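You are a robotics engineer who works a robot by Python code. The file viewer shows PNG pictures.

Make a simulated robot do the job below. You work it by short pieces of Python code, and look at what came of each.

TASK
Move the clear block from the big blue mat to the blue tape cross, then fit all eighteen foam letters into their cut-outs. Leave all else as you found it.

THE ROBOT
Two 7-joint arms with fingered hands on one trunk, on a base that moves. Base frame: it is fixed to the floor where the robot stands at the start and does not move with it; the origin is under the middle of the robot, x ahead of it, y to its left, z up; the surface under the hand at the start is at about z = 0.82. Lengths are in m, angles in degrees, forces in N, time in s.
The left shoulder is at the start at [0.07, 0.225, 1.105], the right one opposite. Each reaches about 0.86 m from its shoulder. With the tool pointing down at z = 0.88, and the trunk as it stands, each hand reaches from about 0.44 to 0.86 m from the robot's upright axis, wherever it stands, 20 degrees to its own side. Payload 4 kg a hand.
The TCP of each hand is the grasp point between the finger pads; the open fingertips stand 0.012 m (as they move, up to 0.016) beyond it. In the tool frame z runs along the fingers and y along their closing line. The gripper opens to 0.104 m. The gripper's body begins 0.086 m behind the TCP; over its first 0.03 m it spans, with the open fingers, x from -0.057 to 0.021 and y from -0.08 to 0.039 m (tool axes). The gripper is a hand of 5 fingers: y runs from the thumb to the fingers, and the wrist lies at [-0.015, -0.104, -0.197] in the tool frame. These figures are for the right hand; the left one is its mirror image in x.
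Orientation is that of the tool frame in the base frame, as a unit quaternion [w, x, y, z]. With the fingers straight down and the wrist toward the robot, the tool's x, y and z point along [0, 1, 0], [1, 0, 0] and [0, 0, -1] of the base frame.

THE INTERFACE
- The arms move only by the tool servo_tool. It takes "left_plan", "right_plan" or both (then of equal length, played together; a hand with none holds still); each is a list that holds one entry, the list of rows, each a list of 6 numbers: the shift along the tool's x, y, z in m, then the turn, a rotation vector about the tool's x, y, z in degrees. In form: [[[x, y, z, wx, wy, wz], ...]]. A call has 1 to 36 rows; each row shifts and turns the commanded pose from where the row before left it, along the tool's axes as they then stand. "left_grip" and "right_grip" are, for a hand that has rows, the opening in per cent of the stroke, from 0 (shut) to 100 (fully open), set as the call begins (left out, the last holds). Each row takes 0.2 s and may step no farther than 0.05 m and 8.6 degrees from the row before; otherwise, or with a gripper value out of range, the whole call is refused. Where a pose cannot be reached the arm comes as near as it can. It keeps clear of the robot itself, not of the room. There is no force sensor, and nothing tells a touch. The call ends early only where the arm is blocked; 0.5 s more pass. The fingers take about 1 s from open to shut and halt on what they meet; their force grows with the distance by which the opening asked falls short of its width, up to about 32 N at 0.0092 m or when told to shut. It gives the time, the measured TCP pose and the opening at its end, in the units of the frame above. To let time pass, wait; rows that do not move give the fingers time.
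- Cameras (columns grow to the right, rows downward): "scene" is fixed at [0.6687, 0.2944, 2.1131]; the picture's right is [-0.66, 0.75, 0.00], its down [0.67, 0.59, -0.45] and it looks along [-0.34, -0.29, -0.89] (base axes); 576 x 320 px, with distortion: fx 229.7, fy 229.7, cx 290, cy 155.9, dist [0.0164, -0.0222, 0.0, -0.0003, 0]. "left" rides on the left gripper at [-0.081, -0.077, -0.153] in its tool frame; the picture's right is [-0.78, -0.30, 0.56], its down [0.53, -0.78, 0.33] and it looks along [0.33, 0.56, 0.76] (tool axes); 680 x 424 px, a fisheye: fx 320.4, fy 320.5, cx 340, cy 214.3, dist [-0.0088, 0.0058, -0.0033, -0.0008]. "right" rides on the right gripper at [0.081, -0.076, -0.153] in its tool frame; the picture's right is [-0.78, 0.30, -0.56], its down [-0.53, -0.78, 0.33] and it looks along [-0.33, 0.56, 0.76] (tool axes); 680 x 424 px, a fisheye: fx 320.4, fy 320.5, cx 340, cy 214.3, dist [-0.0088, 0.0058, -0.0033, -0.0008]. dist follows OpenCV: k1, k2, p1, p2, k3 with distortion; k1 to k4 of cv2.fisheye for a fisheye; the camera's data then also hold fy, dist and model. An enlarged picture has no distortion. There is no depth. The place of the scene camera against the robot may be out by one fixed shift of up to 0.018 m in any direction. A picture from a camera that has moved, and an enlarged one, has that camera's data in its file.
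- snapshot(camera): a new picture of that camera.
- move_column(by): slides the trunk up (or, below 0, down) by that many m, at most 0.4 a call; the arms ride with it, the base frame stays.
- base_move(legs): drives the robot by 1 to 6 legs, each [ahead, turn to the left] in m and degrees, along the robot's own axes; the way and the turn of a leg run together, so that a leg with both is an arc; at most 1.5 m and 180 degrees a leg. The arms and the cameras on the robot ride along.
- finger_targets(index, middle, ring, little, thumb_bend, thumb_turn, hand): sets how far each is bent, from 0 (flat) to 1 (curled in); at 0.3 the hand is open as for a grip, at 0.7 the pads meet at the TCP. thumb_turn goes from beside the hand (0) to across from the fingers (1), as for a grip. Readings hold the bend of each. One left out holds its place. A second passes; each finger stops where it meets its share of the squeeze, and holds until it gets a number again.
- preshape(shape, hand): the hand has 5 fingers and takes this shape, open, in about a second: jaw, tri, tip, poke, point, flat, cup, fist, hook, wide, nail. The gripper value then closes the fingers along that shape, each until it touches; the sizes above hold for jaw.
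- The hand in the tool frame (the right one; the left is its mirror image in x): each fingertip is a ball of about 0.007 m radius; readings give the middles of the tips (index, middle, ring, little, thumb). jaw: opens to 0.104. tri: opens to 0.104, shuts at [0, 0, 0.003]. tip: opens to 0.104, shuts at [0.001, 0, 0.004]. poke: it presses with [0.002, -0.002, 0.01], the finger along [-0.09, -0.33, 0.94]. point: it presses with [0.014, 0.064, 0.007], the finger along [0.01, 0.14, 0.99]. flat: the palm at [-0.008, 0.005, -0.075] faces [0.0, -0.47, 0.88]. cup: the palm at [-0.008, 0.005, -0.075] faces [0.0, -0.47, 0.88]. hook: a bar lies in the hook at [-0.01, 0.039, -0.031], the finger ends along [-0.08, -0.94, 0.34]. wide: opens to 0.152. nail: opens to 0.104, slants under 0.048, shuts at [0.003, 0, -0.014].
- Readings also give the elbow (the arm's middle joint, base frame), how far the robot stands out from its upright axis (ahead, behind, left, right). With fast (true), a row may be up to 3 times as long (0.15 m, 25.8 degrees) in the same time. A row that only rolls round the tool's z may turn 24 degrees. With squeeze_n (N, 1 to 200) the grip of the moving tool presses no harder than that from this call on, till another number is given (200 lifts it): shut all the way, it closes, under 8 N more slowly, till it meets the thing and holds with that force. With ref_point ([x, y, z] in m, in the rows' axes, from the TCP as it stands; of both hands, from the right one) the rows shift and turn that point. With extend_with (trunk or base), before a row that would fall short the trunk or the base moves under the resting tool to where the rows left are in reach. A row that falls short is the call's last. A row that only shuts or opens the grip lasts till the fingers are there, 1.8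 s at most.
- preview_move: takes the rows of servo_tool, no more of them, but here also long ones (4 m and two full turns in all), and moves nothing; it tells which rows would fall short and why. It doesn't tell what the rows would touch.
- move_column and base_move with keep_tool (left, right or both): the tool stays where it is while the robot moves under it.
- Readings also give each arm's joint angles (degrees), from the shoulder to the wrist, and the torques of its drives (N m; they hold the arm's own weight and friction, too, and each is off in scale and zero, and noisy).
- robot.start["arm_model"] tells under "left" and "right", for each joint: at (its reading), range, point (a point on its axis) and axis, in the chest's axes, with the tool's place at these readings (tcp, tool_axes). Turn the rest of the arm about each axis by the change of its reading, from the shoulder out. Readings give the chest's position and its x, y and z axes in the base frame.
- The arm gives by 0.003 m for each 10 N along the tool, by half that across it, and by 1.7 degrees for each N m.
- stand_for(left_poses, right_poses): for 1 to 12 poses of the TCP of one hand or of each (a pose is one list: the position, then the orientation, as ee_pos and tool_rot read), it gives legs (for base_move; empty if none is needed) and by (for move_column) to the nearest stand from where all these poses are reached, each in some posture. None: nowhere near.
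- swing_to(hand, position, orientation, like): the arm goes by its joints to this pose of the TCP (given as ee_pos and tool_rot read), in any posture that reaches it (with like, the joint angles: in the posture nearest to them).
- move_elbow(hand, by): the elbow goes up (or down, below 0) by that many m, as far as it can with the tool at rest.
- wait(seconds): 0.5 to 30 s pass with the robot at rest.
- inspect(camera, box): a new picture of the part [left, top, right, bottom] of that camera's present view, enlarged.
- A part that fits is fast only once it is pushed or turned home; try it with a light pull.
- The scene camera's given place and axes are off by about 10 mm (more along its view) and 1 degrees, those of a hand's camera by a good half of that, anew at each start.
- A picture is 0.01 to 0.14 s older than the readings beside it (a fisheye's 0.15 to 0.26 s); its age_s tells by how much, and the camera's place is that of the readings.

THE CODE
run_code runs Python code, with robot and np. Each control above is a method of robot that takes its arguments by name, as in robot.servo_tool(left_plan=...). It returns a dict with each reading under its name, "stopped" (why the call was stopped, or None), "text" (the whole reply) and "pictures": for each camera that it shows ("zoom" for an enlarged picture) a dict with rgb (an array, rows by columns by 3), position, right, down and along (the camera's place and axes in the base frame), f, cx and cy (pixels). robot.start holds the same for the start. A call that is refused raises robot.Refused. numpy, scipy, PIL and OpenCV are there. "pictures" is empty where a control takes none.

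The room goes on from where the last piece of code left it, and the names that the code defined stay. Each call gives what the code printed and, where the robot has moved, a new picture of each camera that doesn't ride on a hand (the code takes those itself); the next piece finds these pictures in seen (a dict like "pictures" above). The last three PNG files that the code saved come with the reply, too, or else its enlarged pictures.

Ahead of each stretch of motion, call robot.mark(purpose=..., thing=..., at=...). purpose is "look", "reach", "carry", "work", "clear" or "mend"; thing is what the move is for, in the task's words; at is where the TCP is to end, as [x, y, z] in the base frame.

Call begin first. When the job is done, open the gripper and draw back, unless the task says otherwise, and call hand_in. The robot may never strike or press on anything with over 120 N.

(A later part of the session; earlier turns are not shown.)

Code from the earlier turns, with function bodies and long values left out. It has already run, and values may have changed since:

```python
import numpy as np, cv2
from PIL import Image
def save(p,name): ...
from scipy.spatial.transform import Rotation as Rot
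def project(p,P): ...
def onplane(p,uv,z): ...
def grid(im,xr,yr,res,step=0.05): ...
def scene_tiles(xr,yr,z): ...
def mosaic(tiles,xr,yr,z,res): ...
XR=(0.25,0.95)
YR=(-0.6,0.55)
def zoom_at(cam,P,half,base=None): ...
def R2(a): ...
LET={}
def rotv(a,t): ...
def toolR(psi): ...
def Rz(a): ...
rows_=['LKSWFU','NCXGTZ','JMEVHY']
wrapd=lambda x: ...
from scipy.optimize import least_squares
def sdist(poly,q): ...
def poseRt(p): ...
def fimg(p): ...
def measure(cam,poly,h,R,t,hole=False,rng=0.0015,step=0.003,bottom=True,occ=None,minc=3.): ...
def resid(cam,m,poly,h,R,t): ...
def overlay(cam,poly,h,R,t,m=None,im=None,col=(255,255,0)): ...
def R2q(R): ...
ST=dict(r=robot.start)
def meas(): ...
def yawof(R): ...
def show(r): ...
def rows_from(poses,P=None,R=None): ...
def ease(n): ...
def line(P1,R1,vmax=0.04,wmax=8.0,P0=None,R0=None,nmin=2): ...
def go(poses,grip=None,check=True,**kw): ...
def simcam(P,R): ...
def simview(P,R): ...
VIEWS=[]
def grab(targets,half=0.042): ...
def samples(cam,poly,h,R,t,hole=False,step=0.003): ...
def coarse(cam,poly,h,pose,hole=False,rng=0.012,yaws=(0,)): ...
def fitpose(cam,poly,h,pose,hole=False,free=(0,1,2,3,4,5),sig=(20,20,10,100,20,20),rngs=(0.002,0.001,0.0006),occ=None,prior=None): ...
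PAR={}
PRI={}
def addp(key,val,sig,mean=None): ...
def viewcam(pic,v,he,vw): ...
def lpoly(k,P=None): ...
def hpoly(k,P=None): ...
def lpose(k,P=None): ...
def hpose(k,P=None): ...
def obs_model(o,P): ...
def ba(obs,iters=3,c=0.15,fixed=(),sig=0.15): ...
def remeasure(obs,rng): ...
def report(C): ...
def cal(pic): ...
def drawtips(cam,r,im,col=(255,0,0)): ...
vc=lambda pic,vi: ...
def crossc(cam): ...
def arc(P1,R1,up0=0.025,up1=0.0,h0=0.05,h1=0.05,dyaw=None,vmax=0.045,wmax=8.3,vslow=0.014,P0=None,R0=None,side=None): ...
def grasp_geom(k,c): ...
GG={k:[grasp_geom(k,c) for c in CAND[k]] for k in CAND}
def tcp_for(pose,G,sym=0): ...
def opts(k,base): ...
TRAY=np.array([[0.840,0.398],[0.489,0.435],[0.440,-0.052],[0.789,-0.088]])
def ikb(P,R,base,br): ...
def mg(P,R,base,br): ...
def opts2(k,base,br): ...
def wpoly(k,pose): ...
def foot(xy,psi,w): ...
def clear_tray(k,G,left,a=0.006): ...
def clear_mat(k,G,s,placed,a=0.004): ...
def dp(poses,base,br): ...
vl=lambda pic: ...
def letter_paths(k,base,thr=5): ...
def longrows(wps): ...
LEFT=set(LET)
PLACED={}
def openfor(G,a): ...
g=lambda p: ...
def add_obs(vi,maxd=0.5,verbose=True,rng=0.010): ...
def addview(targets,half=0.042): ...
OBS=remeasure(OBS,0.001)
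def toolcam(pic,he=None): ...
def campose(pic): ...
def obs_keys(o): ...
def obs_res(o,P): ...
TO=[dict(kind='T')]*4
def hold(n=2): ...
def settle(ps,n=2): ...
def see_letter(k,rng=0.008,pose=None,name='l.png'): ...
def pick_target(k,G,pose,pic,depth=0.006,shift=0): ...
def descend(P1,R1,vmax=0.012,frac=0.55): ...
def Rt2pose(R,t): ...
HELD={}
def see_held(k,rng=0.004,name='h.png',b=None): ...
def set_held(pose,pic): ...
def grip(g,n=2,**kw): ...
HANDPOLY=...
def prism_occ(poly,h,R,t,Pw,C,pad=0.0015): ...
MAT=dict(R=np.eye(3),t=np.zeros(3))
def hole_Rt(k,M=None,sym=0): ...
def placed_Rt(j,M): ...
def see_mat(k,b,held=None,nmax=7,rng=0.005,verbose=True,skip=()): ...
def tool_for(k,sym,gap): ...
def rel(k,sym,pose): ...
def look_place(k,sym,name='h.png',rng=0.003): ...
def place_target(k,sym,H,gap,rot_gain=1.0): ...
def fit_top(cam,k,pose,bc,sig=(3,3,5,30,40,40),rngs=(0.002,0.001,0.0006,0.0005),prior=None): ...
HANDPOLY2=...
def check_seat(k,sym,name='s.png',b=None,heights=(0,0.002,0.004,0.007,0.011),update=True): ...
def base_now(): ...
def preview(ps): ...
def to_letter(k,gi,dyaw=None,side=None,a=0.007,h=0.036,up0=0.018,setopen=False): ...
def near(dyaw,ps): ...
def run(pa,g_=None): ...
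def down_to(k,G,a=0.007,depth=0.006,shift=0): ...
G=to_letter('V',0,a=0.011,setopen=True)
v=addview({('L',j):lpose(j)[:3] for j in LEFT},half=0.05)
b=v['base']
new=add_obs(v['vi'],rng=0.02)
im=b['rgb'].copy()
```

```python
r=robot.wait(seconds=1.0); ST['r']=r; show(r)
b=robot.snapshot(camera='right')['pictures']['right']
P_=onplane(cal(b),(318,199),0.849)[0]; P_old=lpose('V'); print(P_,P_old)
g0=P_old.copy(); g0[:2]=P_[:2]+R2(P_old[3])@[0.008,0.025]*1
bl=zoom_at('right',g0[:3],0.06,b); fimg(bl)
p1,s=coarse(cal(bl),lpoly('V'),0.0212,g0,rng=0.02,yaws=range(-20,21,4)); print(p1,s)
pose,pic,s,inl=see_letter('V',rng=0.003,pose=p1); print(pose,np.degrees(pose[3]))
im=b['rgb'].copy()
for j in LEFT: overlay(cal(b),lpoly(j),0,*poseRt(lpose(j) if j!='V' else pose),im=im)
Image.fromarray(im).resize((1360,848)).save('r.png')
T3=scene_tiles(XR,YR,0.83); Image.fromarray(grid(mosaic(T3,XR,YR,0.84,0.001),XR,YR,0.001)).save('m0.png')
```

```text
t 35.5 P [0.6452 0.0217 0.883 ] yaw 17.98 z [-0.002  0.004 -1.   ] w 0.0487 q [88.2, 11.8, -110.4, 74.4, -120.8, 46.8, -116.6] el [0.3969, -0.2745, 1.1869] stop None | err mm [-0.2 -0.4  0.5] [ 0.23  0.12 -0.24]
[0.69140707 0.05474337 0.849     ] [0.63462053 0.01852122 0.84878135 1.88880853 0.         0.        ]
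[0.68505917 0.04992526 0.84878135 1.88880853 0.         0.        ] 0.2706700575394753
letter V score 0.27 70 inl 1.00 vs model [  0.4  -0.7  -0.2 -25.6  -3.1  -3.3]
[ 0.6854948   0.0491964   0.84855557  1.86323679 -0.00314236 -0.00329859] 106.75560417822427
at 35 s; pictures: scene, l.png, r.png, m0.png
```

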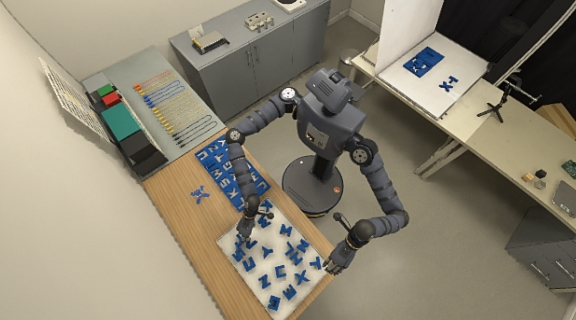

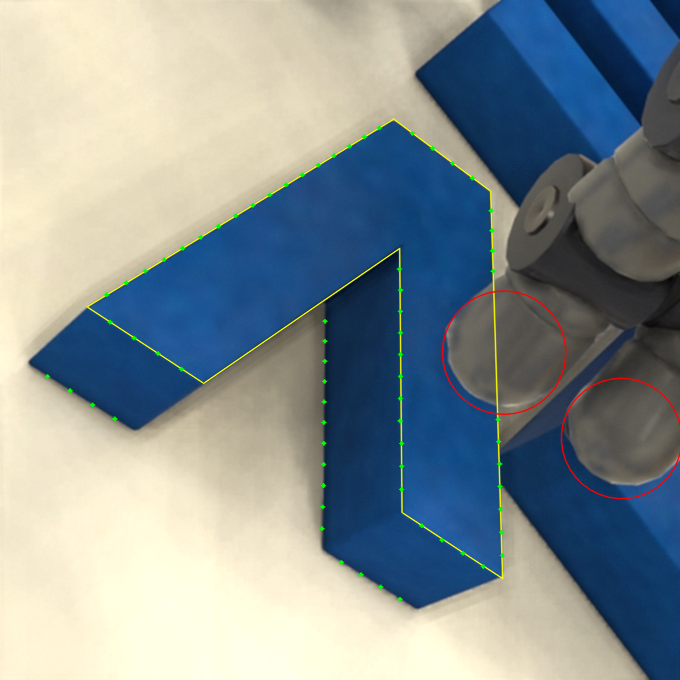

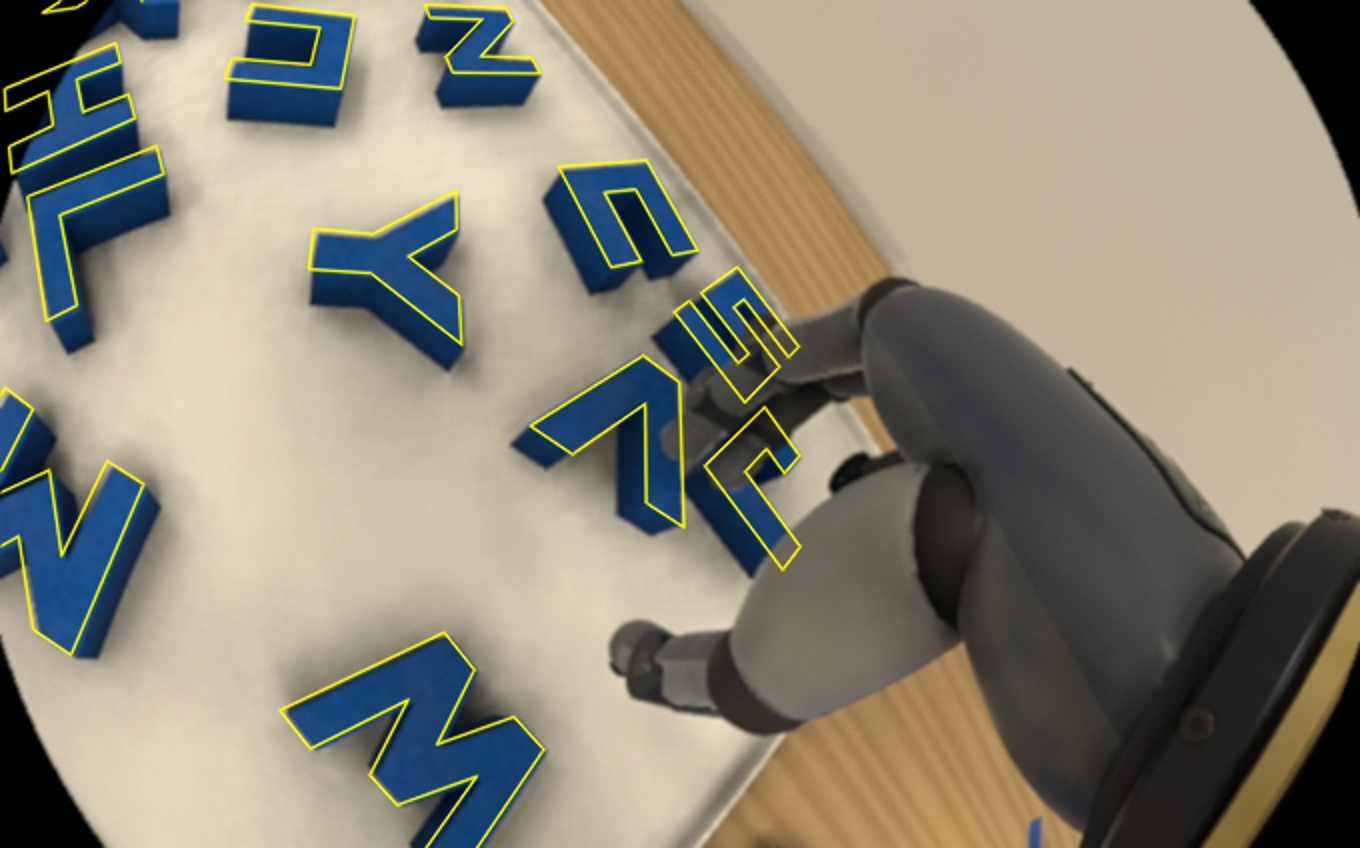

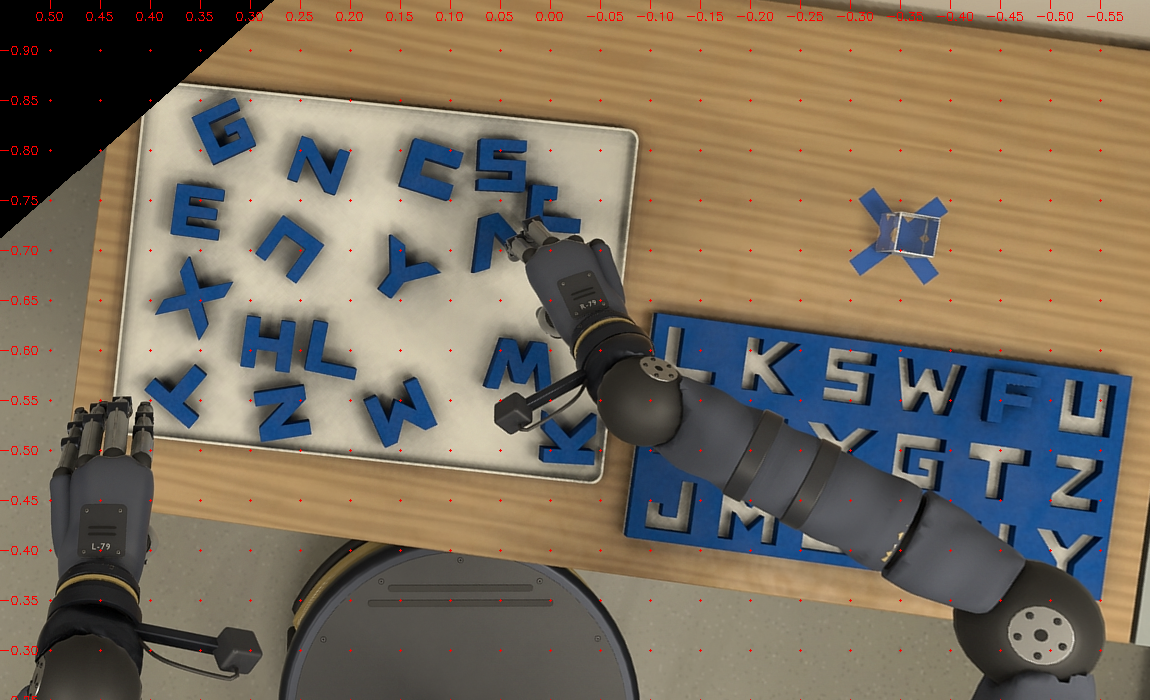

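```python
OVR={}
_lp=lpose
def lpose(k,P=None): return OVR[k].copy() if (P is None and k in OVR) else _lp(k,P)
pose2,pic,s,inl=see_letter('V',rng=0.003,pose=pose)
OVR['V']=np.r_[pose2[:2]-[0.0007,-0.0022],lpose('V')[2],pose2[3],0,0]
def room(k,G,a,shift):
    xy,ps=tcp_for(lpose(k),G); xy=xy+shift*np.array([np.cos(ps),np.sin(ps)]); p,rad=foot(xy,ps,G['wmax']+2*a)
    out=[(round(float((-sdist(TRAY,p)-0.003-rad).min()*1000),1),'rim')]+[(round(float((sdist(wpoly(j,lpose(j)),p)-rad).min()*1000),1),j) for j in LEFT]
    return sorted(out)[:4]
for a,sh in [(0.011,0),(0.008,-0.003),(0.008,-0.004),(0.0105,-0.006),(0.007,-0.003)]: print(a,sh,room('V',G,a,sh))
print([x for x in letter_paths('V',base_now()) if x[1]==1])
```

```text
letter V score 0.28 70 inl 1.00 vs model [ 0.   0.  -0.  -0.1 -0.9 -0.6]
0.011 0 [(-6.7, 'S'), (2.8, 'V'), (15.8, 'U'), (30.4, 'J')]
0.008 -0.003 [(-1.1, 'S'), (2.8, 'V'), (19.2, 'U'), (28.7, 'J')]
0.008 -0.004 [(-0.1, 'S'), (3.2, 'V'), (19.8, 'U'), (28.3, 'J')]
0.0105 -0.006 [(-0.6, 'S'), (4.3, 'V'), (19.5, 'U'), (28.5, 'J')]
0.007 -0.003 [(-0.1, 'S'), (2.4, 'V'), (19.8, 'U'), (28.3, 'J')]
[(18, 1, 0, 0, 17, -205, 0), (-5, 1, 0, 0, 17, 155, 0.12), (-7, 1, 0, 0, 17, 155, 0.06), (-11, 1, 0, 0, 17, 155, 0)]
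at 35 s; pictures: l.png
```

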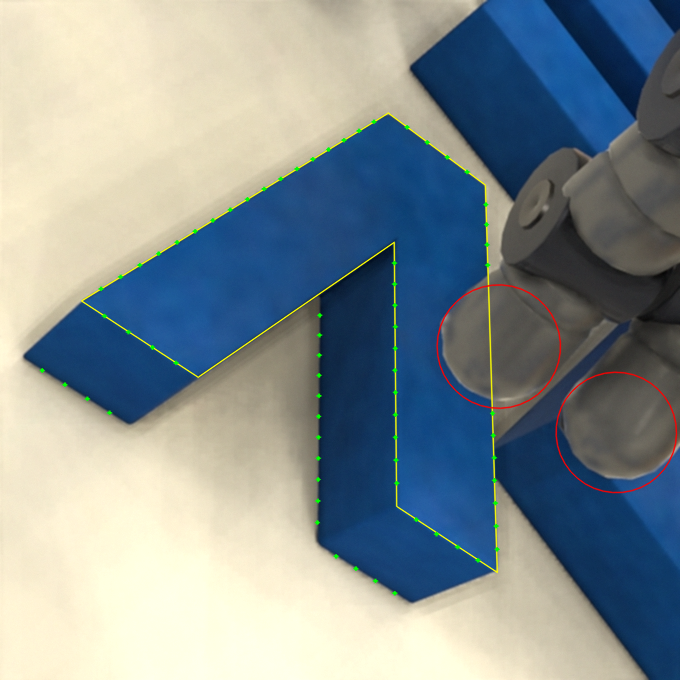

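```python
xy,ps=tcp_for(lpose('V'),G); xy=xy-0.004*np.array([np.cos(ps),np.sin(ps)])
robot.mark(purpose='reach',thing='foam letter V',at=[*xy,0.847])
ST['open']=openfor(G,0.0075)
go(settle(line(np.r_[xy,0.875],toolR(ps),vmax=0.025)),grip=ST['open'])
e=down_to('V',G,a=0.0075,depth=0.0055,shift=-0.004)
```

```text
t 36.8 P [0.692  0.0535 0.8752] yaw 16.83 z [-0.     0.003 -1.   ] w 0.0423 q [84.6, 1.2, -108.4, 53.7, -113.0, 44.4, -128.1] el [0.3978, -0.2161, 1.1666] stop None | err mm [ 0.1 -0.   0.2] [0.16 0.02 0.08]
letter V score 0.25 84 inl 0.99 vs model [ 1.2  0.2  0.1  3.4 -0.6 -0.8]
move [  2.8  -0.2 -28.5] dyaw 0.04
t 38.3 P [0.6954 0.0546 0.8469] yaw 16.83 z [ 0.002  0.003 -1.   ] w 0.0422 q [81.3, -0.8, -109.1, 48.5, -113.5, 41.4, -129.6] el [0.3978, -0.2024, 1.1474] stop None | err mm [0.7 1.3 0.4] [ 0.18 -0.14  0.04]
letter V score 0.26 75 inl 0.99 vs model [-1.2 -0.4 -0.1 -3.7 -0.5 -0.2]
move [-1.9 -0.2  0.4] dyaw 0.02
at 38 s; pictures: scene, l.png, l2.png
```

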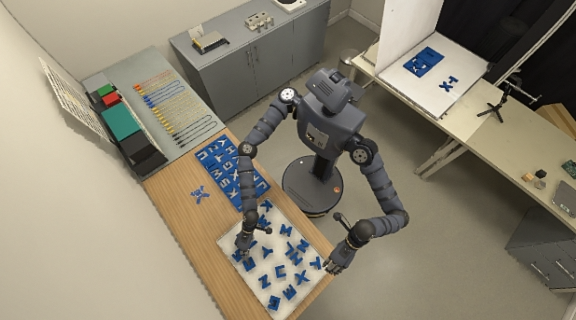

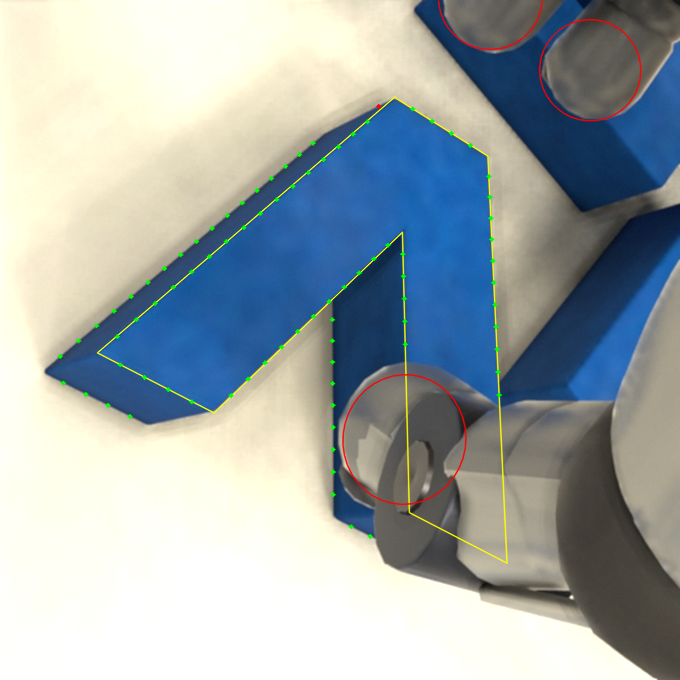

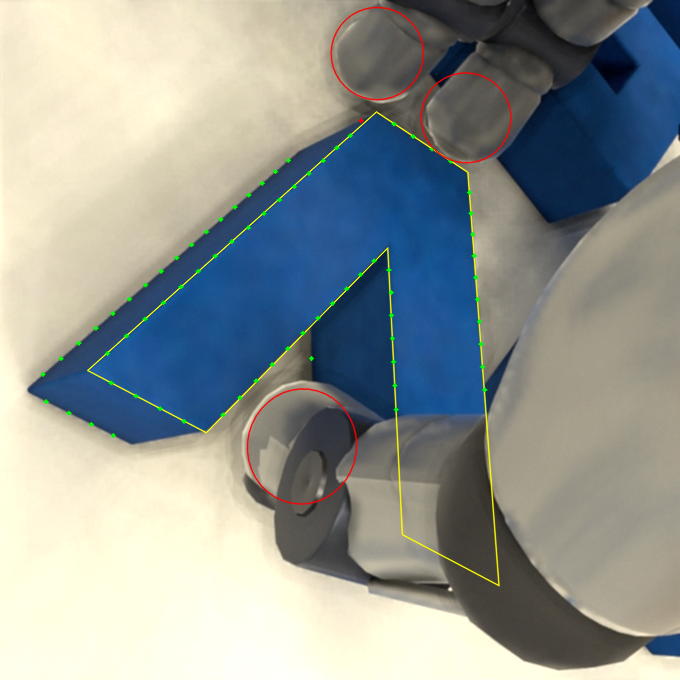

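```python
r=grip(0,n=6,squeeze_n=8); ST['open']=0
H=see_held('V',rng=0.006)
```

```text
t 40.6 P [0.6952 0.0544 0.8474] yaw 16.83 z [ 0.002  0.003 -1.   ] w 0.0119 q [81.3, -0.7, -109.1, 48.6, -113.4, 41.6, -129.8] el [0.3942, -0.2024, 1.1471] stop None | err mm [0.5 1.1 0.9] [ 0.18 -0.14  0.04]
tips [[0.0099, 0.0234, 0.0048], [-0.0091, 0.0227, 0.0057], [-0.0012, -0.0149, 0.0051]]
held V score 0.25 82 inl 0.99 shift mm [-0.49 -0.19 -0.37] deg [-1.11 -0.18 -0.02] t [ 0.3 -9.8 -1.9]
at 41 s; pictures: scene, h.png
```

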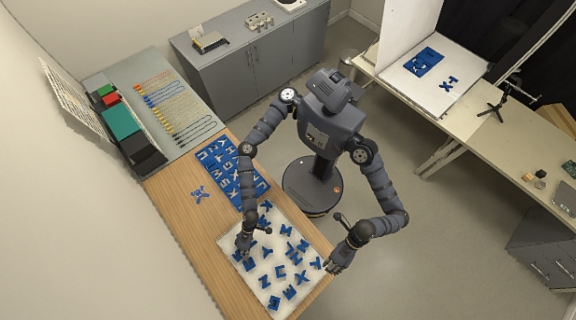

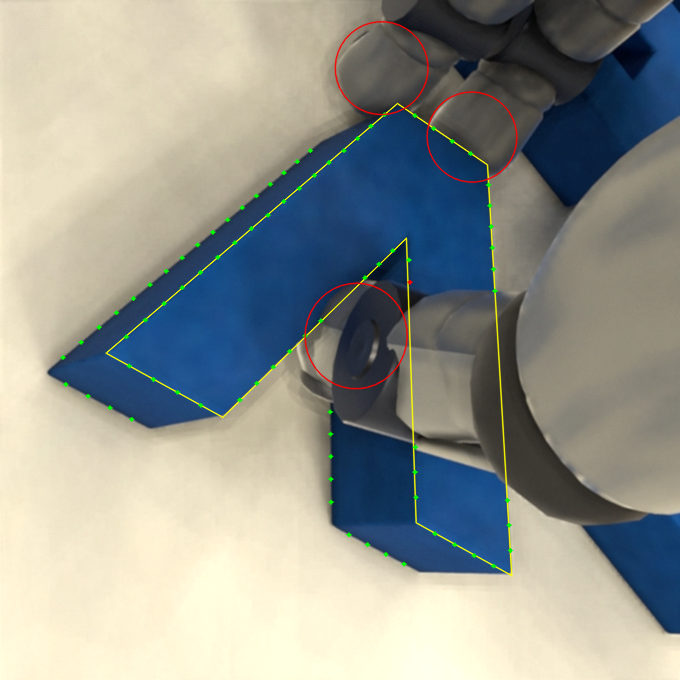

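```python
r=robot.wait(seconds=0.5); ST['r']=r; show(r); print([r['right_fingertips'][i] for i in (0,1,4)],r['right_bend'])
H=see_held('V',rng=0.004)
```

```text
t 41.1 P [0.6953 0.0544 0.8467] yaw 16.83 z [-0.     0.003 -1.   ] w 0.0162 q [81.3, -0.8, -109.1, 48.6, -113.4, 41.6, -129.8] el [0.3942, -0.2024, 1.1471] stop None | err mm [0.6 1.1 0.2] [0.16 0.02 0.04]
[[0.0098, 0.022, 0.0043], [-0.0091, 0.0223, 0.0033], [-0.0009, -0.0144, 0.0039]] [0.58, 0.58, 0.97, 0.98, 0.68, 1.0]
held V score 0.26 82 inl 0.99 shift mm [ 0.74 -0.02 -0.19] deg [ 0.54 -0.17 -0.07] t [ 0.  -9.1 -1.7]
at 41 s; pictures: scene, h.png
```

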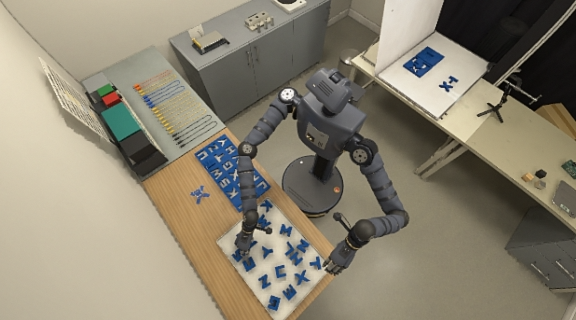

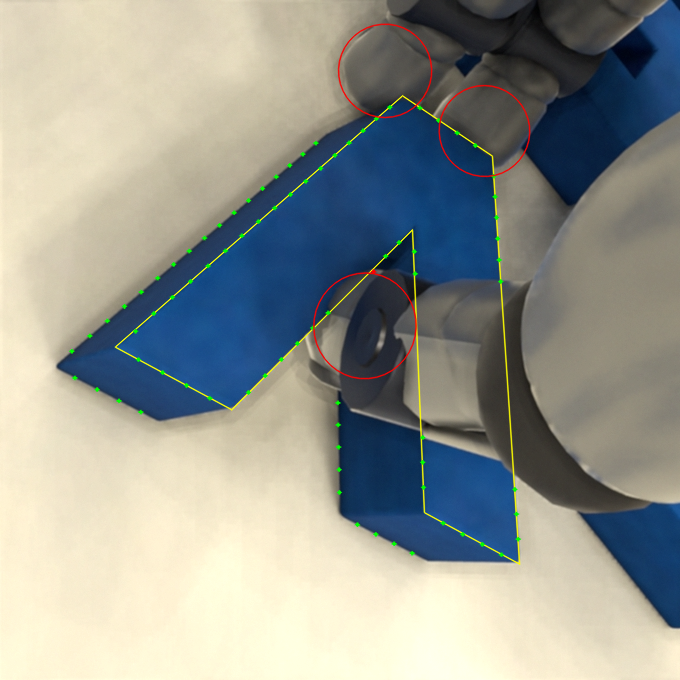

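```python
def carry(k,sym,dyaw=None,side=None,gap=0.005,do=True):
    MAT.update(R=np.eye(3),t=np.array(ST.get('matoff',[0,0,0.]),float)); Ph,Rh=tool_for(k,sym,gap)
    pa=settle(arc(Ph,Rh,up0=0.025,up1=0.012,h0=0.03,h1=0.04,dyaw=None if dyaw is None else near(dyaw,yawof(Rh)),side=side))
    print(len(pa),'rows',preview(pa if len(pa)<=36 else pa[1::2])[:300])
    if not do: return pa
    robot.mark(purpose='carry',thing='foam letter '+k,at=list(Ph-[0,0,gap+0.007]))
    run(pa); LEFT.discard(k); print([ST['r']['right_fingertips'][i] for i in (0,1,4)])
    H=look_place(k,sym,rng=0.004); save(H['base'],'r.png'); return H
H=carry('V',0,dyaw=-205)
```

```text
29 rows every row is in reach
t 47.2 P [ 0.3741 -0.3543  0.8651] yaw 172.94 z [ 0.001 -0.004 -1.   ] w 0.0158 q [90.4, 61.5, -115.5, 98.0, -68.8, 93.1, 39.6] el [0.2421, -0.509, 1.1946] stop None | err mm [1.2 0.4 0.8] [-0.03 -0.02  0.17]
[[0.0084, 0.022, 0.0046], [-0.0091, 0.0223, 0.0033], [-0.0009, -0.0144, 0.0039]]
held V score 0.24 78 inl 0.96 shift mm [-0.02 -0.19  0.77] deg [-2.53  0.64 -1.14] t [ 0.2 -9.1 -2.5]
mat V:16/0.14 H:44/0.12 T:84/0.07 M:94/0.06 Y:30/0.05 J:48/0.19 inl 0.91 off [ 0.7 -5.  -0.1] [ 0.07 -0.18  0.05]
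   bottom vs cut-out: du -4.99 dv 0.63 gap 6.78 (6.3..7.6) rot [ 0.85  0.7  -2.57] free -4.31
at 47 s; pictures: scene, h.png, r.png
```

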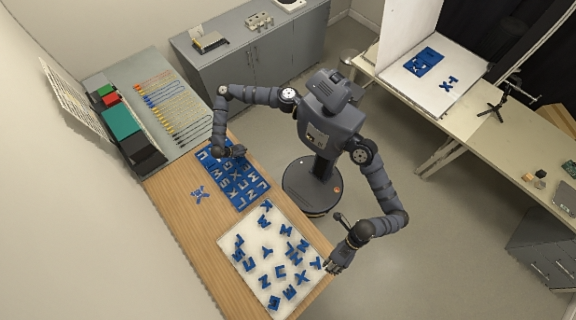

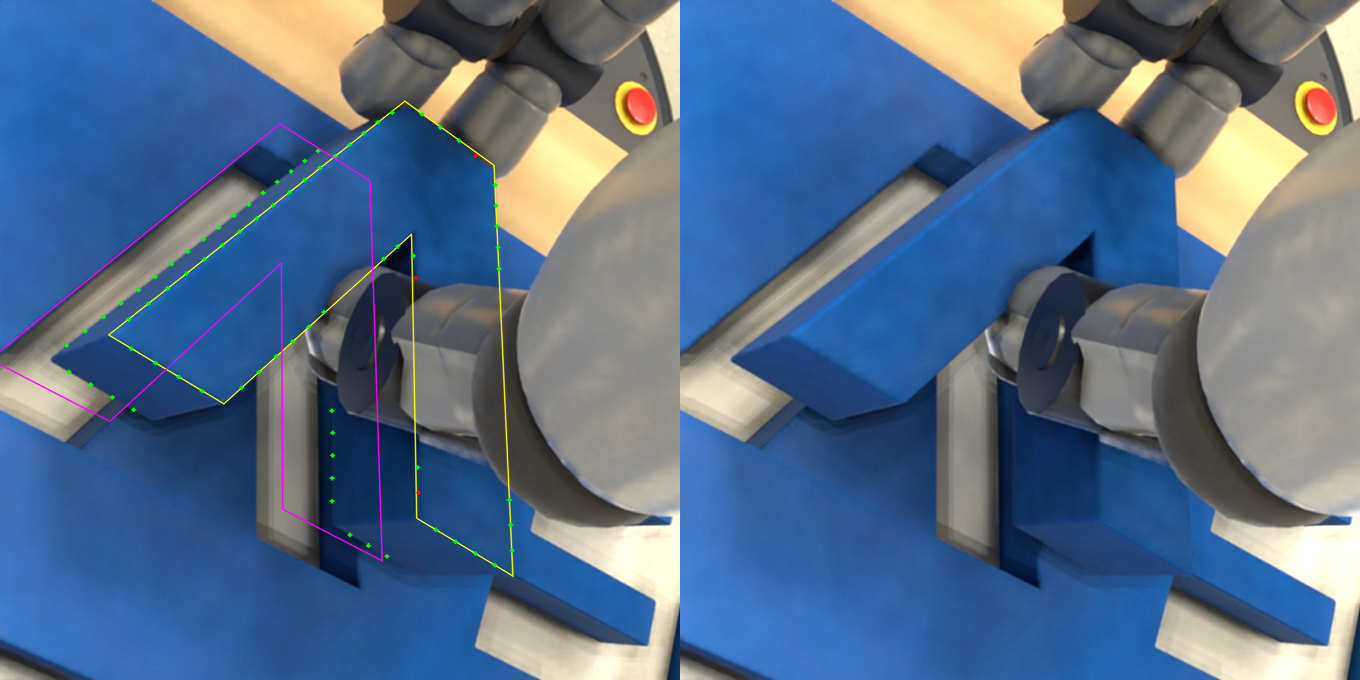

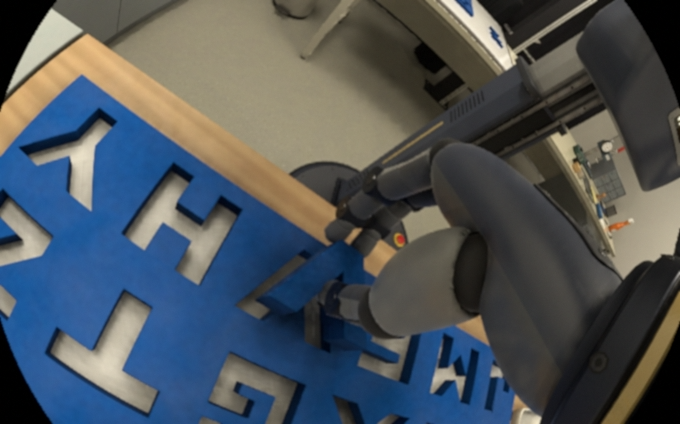

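```python
def gridfit(ks):
    A=[];B=[]
    for k in ks:
        i=[n for n,row in enumerate(rows_) if k in row][0]; j=rows_[i].index(k); A.append([1,j,i]); B.append(PAR['Hp',k])
    X=np.linalg.lstsq(np.array(A,float),np.array(B),rcond=None)[0]
    return {k:np.array([1,j,i])@X for i,row in enumerate(rows_) for j,k in enumerate(row)},X
gp,X=gridfit('LKSWFUNCXGTZJME'); print(X,np.linalg.norm(X[1:],axis=1))
print({k:np.round(PAR['Hp',k]-gp[k],1).tolist() for k in gp})
for k in 'VHY': PAR['Hp',k][:]=gp[k]; PAR['hs',k][:]=0
OBS=[o for o in OBS if not(o['kind']=='H' and o['k'] in 'VHY')]
def remeasure(obs,rng):
    out=[]
    for o in obs:
        fimg(o['pic']); cam,poly,h,pose=obs_model(o,PAR); v=VIEWS[o['vi']]; occ=None
        if 'base' in v and o['vi']>=9:
            bc=viewcam(v['base'],v,PAR['he','right'],PAR['vw',o['vi']]); c0=cal(v['base'])
            def occ(Pw,C):
                uv=project(bc,Pw); out_=sdist(HANDPOLY,uv)<0
                for pl in v.get('mask',[]): out_|=sdist(pl,uv)<3
                return out_
        m=measure(cam,poly,h,*poseRt(pose),hole=o['kind']=='H',rng=rng,occ=occ)
        if m is not None and len(m['t'])>=10: o['m']=m; out.append(o)
    return out
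def hull(cam,k,R,t,h):
    poly=lpoly(k); P=np.vstack([np.c_[poly,np.zeros(len(poly))],np.c_[poly,np.full(len(poly),-h)]])@R.T+t
    return cv2.convexHull(project(cam,P).astype(np.float32))[:,0].astype(float)
def add_mat_view(ks,H=None,k=None):
    v=addview({('H',j):hole_Rt(j)[1] for j in ks if j not in PLACED},half=0.046); vi=v['vi']; c0=cal(v['base'])
    v['mask']=[hull(c0,j,*placed_Rt(j,MAT),0.01) for j in PLACED]+([hull(c0,k,*poseRt(H['pose']),0.0212)] if H else [])
    PRI['vw',vi]=(np.zeros(6),np.array([2,2,2,3,3,3.])); PAR['vw',vi][:3]=-(hole_Rt(ks[0])[1]-hpose(ks[0])[:3])*1000
    return remeasure([dict(vi=vi,kind='H',k=j,pic=p) for (_,j),p in v['pics'].items()],0.002)
MAT.update(R=np.eye(3),t=np.array([0,-0.003,0.])); items,inl,n=see_mat('V',H['base'],H['pose'])
newm=add_mat_view('VHYTGZEM',H,'V'); print([(o['k'],len(o['m']['t'])) for o in newm])
PRI['vw',9]=(np.zeros(6),np.array([2,2,2,3,3,3.]))
OBS=OBS+newm+[o for o in new if o['k']!='V']
ba(OBS+TO,3,c=0.4); OBS=remeasure(OBS,0.001); C=ba(OBS+TO,3,c=0.15); report(C)
gp,X=gridfit(list(LET)); print({k:np.round(PAR['Hp',k]-gp[k],1).tolist() for k in gp})
MAT.update(R=np.eye(3),t=np.array([0,-0.003,0.])); H=look_place('V',0)
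```

```text
[[ 568.58189553 -143.49591454]
 [ -10.75020736  -78.5473214 ]
 [ -74.73341466   10.14481688]] [79.27956015 75.41883436]
{'L': [0.2, 0.1], 'K': [0.1, 0.0], 'S': [-0.0, -0.1], 'W': [0.1, 0.0], 'F': [-0.1, 0.0], 'U': [-0.1, 0.0], 'N': [-0.4, 0.0], 'C': [-0.0, 0.1], 'X': [-0.1, -0.1], 'G': [-0.0, -0.0], 'T': [0.2, -0.0], 'Z': [0.0, -0.0], 'J': [0.0, -0.2], 'M': [0.1, 0.2], 'E': [0.0, 0.1], 'V': [-5.0, 3.0], 'H': [-5.9, 0.9], 'Y': [-2.8, 2.7]}
mat V:30/0.08 H:74/0.23 T:84/0.06 Y:87/0.09 M:94/0.06 J:47/0.22 inl 0.84 off [ 0.6 -5.   0.1] [ 0.01 -0.21  0.06]
[('V', 30), ('H', 68), ('Y', 87), ('T', 84), ('G', 73), ('E', 23), ('M', 100)]
n 9688 med 0.038 inl 0.984 step 0.31
n 9622 med 0.035 inl 0.98 step 0.44
('he', 'right') [ 0.77  4.   10.84  0.06 -4.41 -3.41] +- [0.49 0.52 1.19 1.69 1.27 2.12]
('he', 'left') [ 1.7  -2.8   1.48 -4.37  2.97 -9.34] +- [1.52 1.39 1.49 2.35 2.09 2.66]
zL [847.68] +- [1.22]
zH [838.78] +- [1.23]
th [21.17] +- [0.03]
dep [11.33] +- [0.02]
cl [0.82] +- [0.01]
my [-1707.2] +- [3.17]
('vw', 0) [ 0.1  -0.09 -0.05 -0.31  0.16  0.6 ]
('vw', 1) [ 0.07 -0.46 -1.13  0.06  1.99 -1.23]
('vw', 2) [ 1.27  3.02 -0.69  2.41  0.92  4.44]
('vw', 3) [ 0.31  0.39  0.22 -1.79  1.29 -0.58]
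('vw', 4) [-0.08  1.5   0.15 -0.94 -0.07 -1.42]
('vw', 7) [-1.34 -3.68  1.84 -3.22  2.54 -3.11]
('vw', 8) [ 0.18 -2.03  0.76  0.38  1.03  2.88]
('vw', 10) [-0.16  3.29 -0.03 -0.52  3.76 -1.02]
('vw', 9) [-1.17  1.44  0.32  1.63  1.28  0.49]
{'L': [0.1, 0.1], 'K': [0.1, 0.0], 'S': [-0.1, -0.1], 'W': [0.1, 0.0], 'F': [-0.1, 0.0], 'U': [-0.1, -0.0], 'N': [-0.4, -0.0], 'C': [-0.0, 0.0], 'X': [-0.0, -0.1], 'G': [0.0, -0.1], 'T': [0.2, -0.0], 'Z': [0.0, -0.0], 'J': [0.1, -0.2], 'M': [0.1, 0.1], 'E': [0.1, 0.0], 'V': [-0.1, 0.2], 'H': [-0.1, 0.1], 'Y': [0.0, -0.1]}
held V score 0.25 78 inl 0.97 shift mm [-0.62  0.57 -1.14] deg [ 0.08  0.59 -1.1 ] t [-0.2 -8.4 -1.3]
mat V:30/0.07 H:74/0.04 T:84/0.05 M:99/0.05 Y:87/0.04 J:48/0.20 inl 0.92 off [ 0.3 -3.3  0. ] [ 0.03 -0.21  0.06]
   bottom vs cut-out: du -7.11 dv -4.47 gap 6.64 (6.2..7.4) rot [ 0.79  0.69 -2.46] free -8.33
at 47 s; pictures: h.png
```

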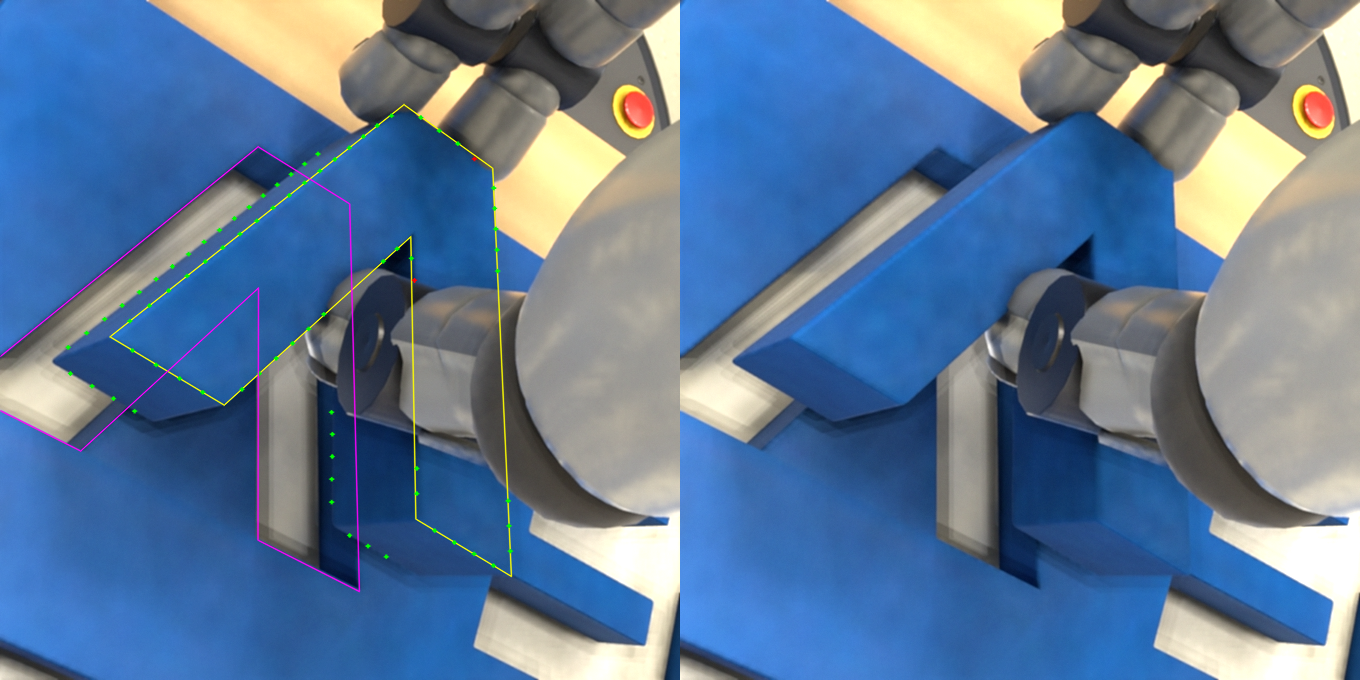

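```python
# placed letters are kept relative to their own cut-out
def placed_Rt(j,M): R,t=PLACED[j]; Rh,th_=hole_Rt(j,M); return Rh@R,Rh@t+th_
PROUD=(PAR['th'][0]-PAR['dep'][0])/1000
PLACED['F']=(Rz(np.radians(-0.14)),np.array([0.00012,-0.00007,PROUD+0.0001]))
def check_seat(k,sym,name='s.png',b=None,heights=(0,0.002,0.004,0.007,0.011)):
    b=robot.snapshot(camera='right')['pictures']['right'] if b is None else b
    was=PLACED.pop(k,None)
    items,inl,n=see_mat(k,b,skip=(k,))
    Rh,t_h=hole_Rt(k,sym=sym); p=zoom_at('right',t_h+[0,0,0.006],0.05,b); fimg(p); cam=cal(p); best=None
    for e in heights:
        p0=Rt2pose(Rh,t_h+Rh@[0,0,PROUD+e]); p2,m,rr=fit_top(cam,k,p0,cal(b),sig=(0.7,0.7,5,15,30,30))
        sc=(np.abs(rr)<0.2)@np.minimum(m['g'],4)
        if best is None or sc>best[0]: best=(sc,p2,m,rr)
    _,p2,m,rr=best; R,t=poseRt(p2); c=Rh.T@(t-t_h); rv=np.degrees(Rot.from_matrix(Rh.T@R).as_rotvec())
    top=((np.c_[lpoly(k),np.zeros(len(lpoly(k)))]@R.T+t-t_h)@Rh)[:,2]-PROUD
    print('   seat',k,'du %.2f dv %.2f'%tuple(c[:2]*1000),'proud %.2f (%.1f..%.1f)'%((c[2]-PROUD)*1000,top.min()*1000,top.max()*1000),'rot',rv.round(2),len(rr),'inl %.2f'%(np.abs(rr)<0.25).mean())
    im=overlay(cam,lpoly(k),0.011,R,t,m); im=overlay(cam,hpoly(k),0,*hole_Rt(k),im=im,col=(255,0,255))
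    if name: Image.fromarray(np.hstack([im,np.clip(p['rgb']*1.5,0,255).astype(np.uint8)])).save(name)
    R0_,_=hole_Rt(k); PLACED[k]=(R0_.T@R,R0_.T@(t-t_h))
    return dict(proud=c[2]-PROUD,top=top,c=c,rv=rv,pic=p,base=b)
def align(k,sym,H,gap=0.0016):
    Pt,Rt=place_target(k,sym,H,gap); go(settle(line(Pt,Rt,vmax=0.006))); return look_place(k,sym)
H=align('V',0,H)
```

```text
move [ 3.77 -7.82 -4.9 ] [-0.59  0.88  2.46]
t 48.1 P [ 0.3773 -0.3627  0.8596] yaw 175.37 z [-0.015 -0.016 -1.   ] w 0.0158 q [89.7, 60.1, -115.9, 95.8, -69.8, 94.4, 36.9] el [0.2528, -0.5013, 1.1913] stop None | err mm [ 0.7 -0.2  0.1] [-0.11  0.04  0.15]
held V score 0.25 79 inl 0.95 shift mm [ 0.05 -0.01  0.12] deg [-0.03  0.14  0.09] t [-0.2 -8.5 -1.5]
mat G:93/0.03 H:88/0.04 T:88/0.03 M:106/0.05 Y:87/0.05 J:36/0.26 inl 0.94 off [-0.5 -1.3 -0.8] [-0.01  0.02  0.11]
   bottom vs cut-out: du -0.07 dv -0.05 gap 1.90 (1.8..2.0) rot [-0.08  0.14  0.01] free 0.73
at 48 s; pictures: scene, h.png
```

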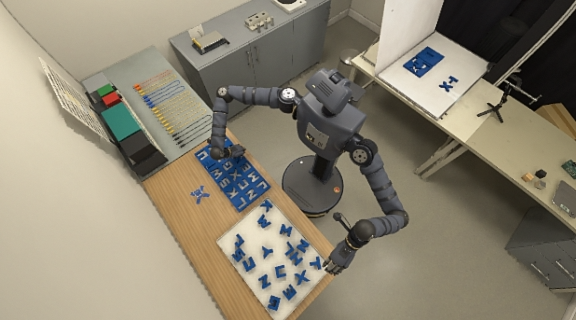

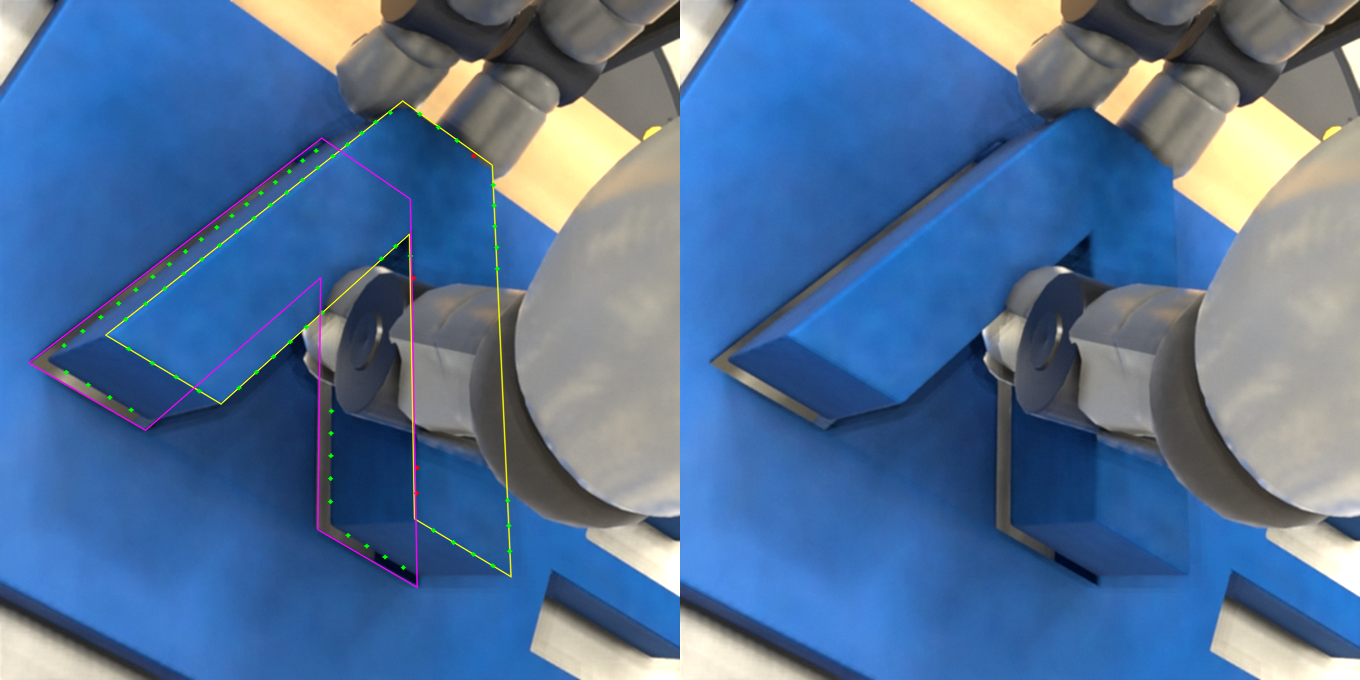

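```python
def insert(k,sym,H):
    t=HELD['t']; depth=min(0.0095,(t[2]+PAR['th'][0]/1000)-0.011-0.0008)
    Pt,Rt=place_target(k,sym,H,-depth); go(settle(descend(Pt,ST['R'],vmax=0.004,frac=0.3)))
    exp=PAR['dep'][0]/1000-depth
    S=check_seat(k,sym,name='s0.png',heights=(exp-0.001,exp+0.001,0.008,0.011)); PLACED.pop(k); print('   expected proud %.1f'%(exp*1000)); S['ok']=S['top'].max()<0.008 and np.abs(S['rv']).max()<3
    return S
def release(k,sym,G,a=0.0045):
    tips=np.array(ST['r']['right_fingertips'])[[0,1,4],1]; w=2*(np.abs(tips).max()+0.001+a-0.0073)
    robot.mark(purpose='clear',thing='foam letter '+k,at=list(ST['P'])); ST['open']=w/0.104*100; grip(ST['open'],n=4)
    return check_seat(k,sym)
S=insert('V',0,H)
if S['ok']: S=release('V',0,G)
```

```text
move [ 0.01 -0.02 -9.83] [-0.15 -0.06 -0.01]
t 49.4 P [ 0.3781 -0.3632  0.8559] yaw 175.37 z [-0.016 -0.015 -1.   ] w 0.0167 q [89.0, 59.8, -115.9, 95.1, -70.0, 94.1, 36.4] el [0.252, -0.4991, 1.1882] stop None | err mm [ 1.4 -0.7  6.3] [-0.03  0.12  0.15]
mat H:89/0.04 T:92/0.03 M:99/0.05 Y:87/0.05 J:27/0.32 inl 0.91 off [-0.4 -2.5  0.5] [ 0.1  -0.06  0.05]
   seat V du 0.18 dv 1.94 proud 9.32 (6.4..12.1) rot [-6.35  0.18 -0.35] 74 inl 0.95
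   expected proud 3.4
at 49 s; pictures: scene, s0.png
```

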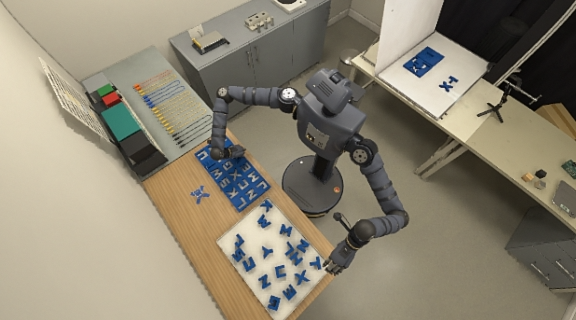

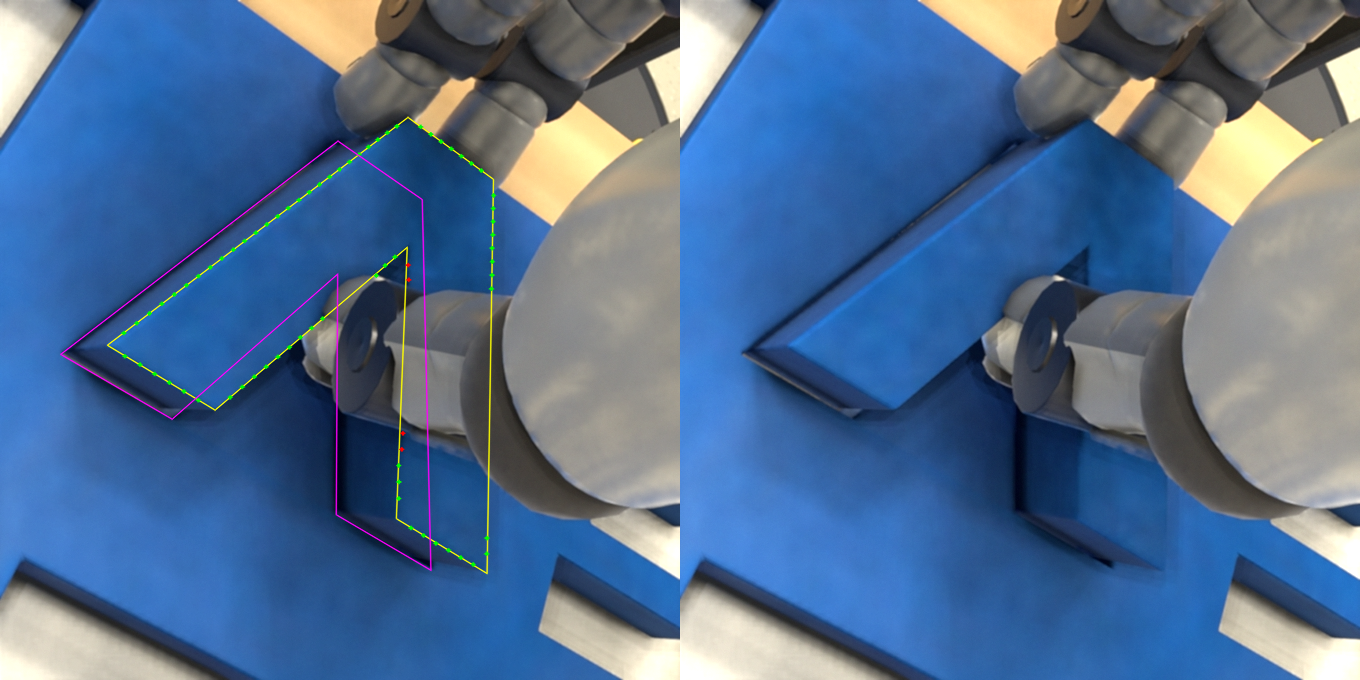

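```python
robot.mark(purpose='mend',thing='foam letter V',at=list(ST['P']+[0,0,0.011]))
go(settle(line(ST['P']+[0,0,0.0115],ST['R'],vmax=0.006)))
b=robot.snapshot(camera='right')['pictures']['right']
def refind(k,tilts=(0,3,6,-3,-6)):
    b=robot.snapshot(camera='right')['pictures']['right']; Pc,Rc=campose(b); h=PAR['th'][0]/1000
    p=zoom_at('right',Pc+Rc@HELD['t']-[0,0,0.012],0.05,b); fimg(p); cam=cal(p); best=None
    for a in tilts:
      for c in (0,4,-4):
        pose=Rt2pose(Rc@rotv([1,0,0],np.radians(a))@rotv([0,1,0],np.radians(c))@HELD['R'],Pc+Rc@HELD['t'])
        p1,s=coarse(cam,lpoly(k),h,pose,rng=0.003); p2,m,rr=fitpose(cam,lpoly(k),h,p1,sig=(20,20,5,100,90,90),rngs=(0.002,0.001,0.0006))
        sc=(np.abs(rr)<0.15).sum()
        if best is None or sc>best[0]: best=(sc,p2)
    set_held(best[1],p)
refind('V'); H=look_place('V',0)
```

```text
t 50.4 P [ 0.3769 -0.3624  0.8621] yaw 175.37 z [-0.015 -0.016 -1.   ] w 0.016 q [89.8, 60.4, -115.6, 96.3, -69.9, 94.7, 37.1] el [0.2512, -0.5032, 1.1922] stop None | err mm [0.2 0.1 1. ] [-0.11  0.04  0.15]
held V score 0.25 78 inl 0.99 shift mm [-0.05  0.01 -0.17] deg [ 0.03 -0.19  3.24] t [-0.6 -9.  -1.7]
mat V:5/0.03 H:88/0.03 T:88/0.03 M:106/0.05 Y:87/0.04 J:41/0.26 inl 0.92 off [-0.3 -3.3  0.3] [-0.03 -0.17  0.06]
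   bottom vs cut-out: du -0.12 dv -1.54 gap 3.17 (1.3..4.7) rot [-3.35 -0.64 -0.83] free -0.83
at 50 s; pictures: scene, h.png
```

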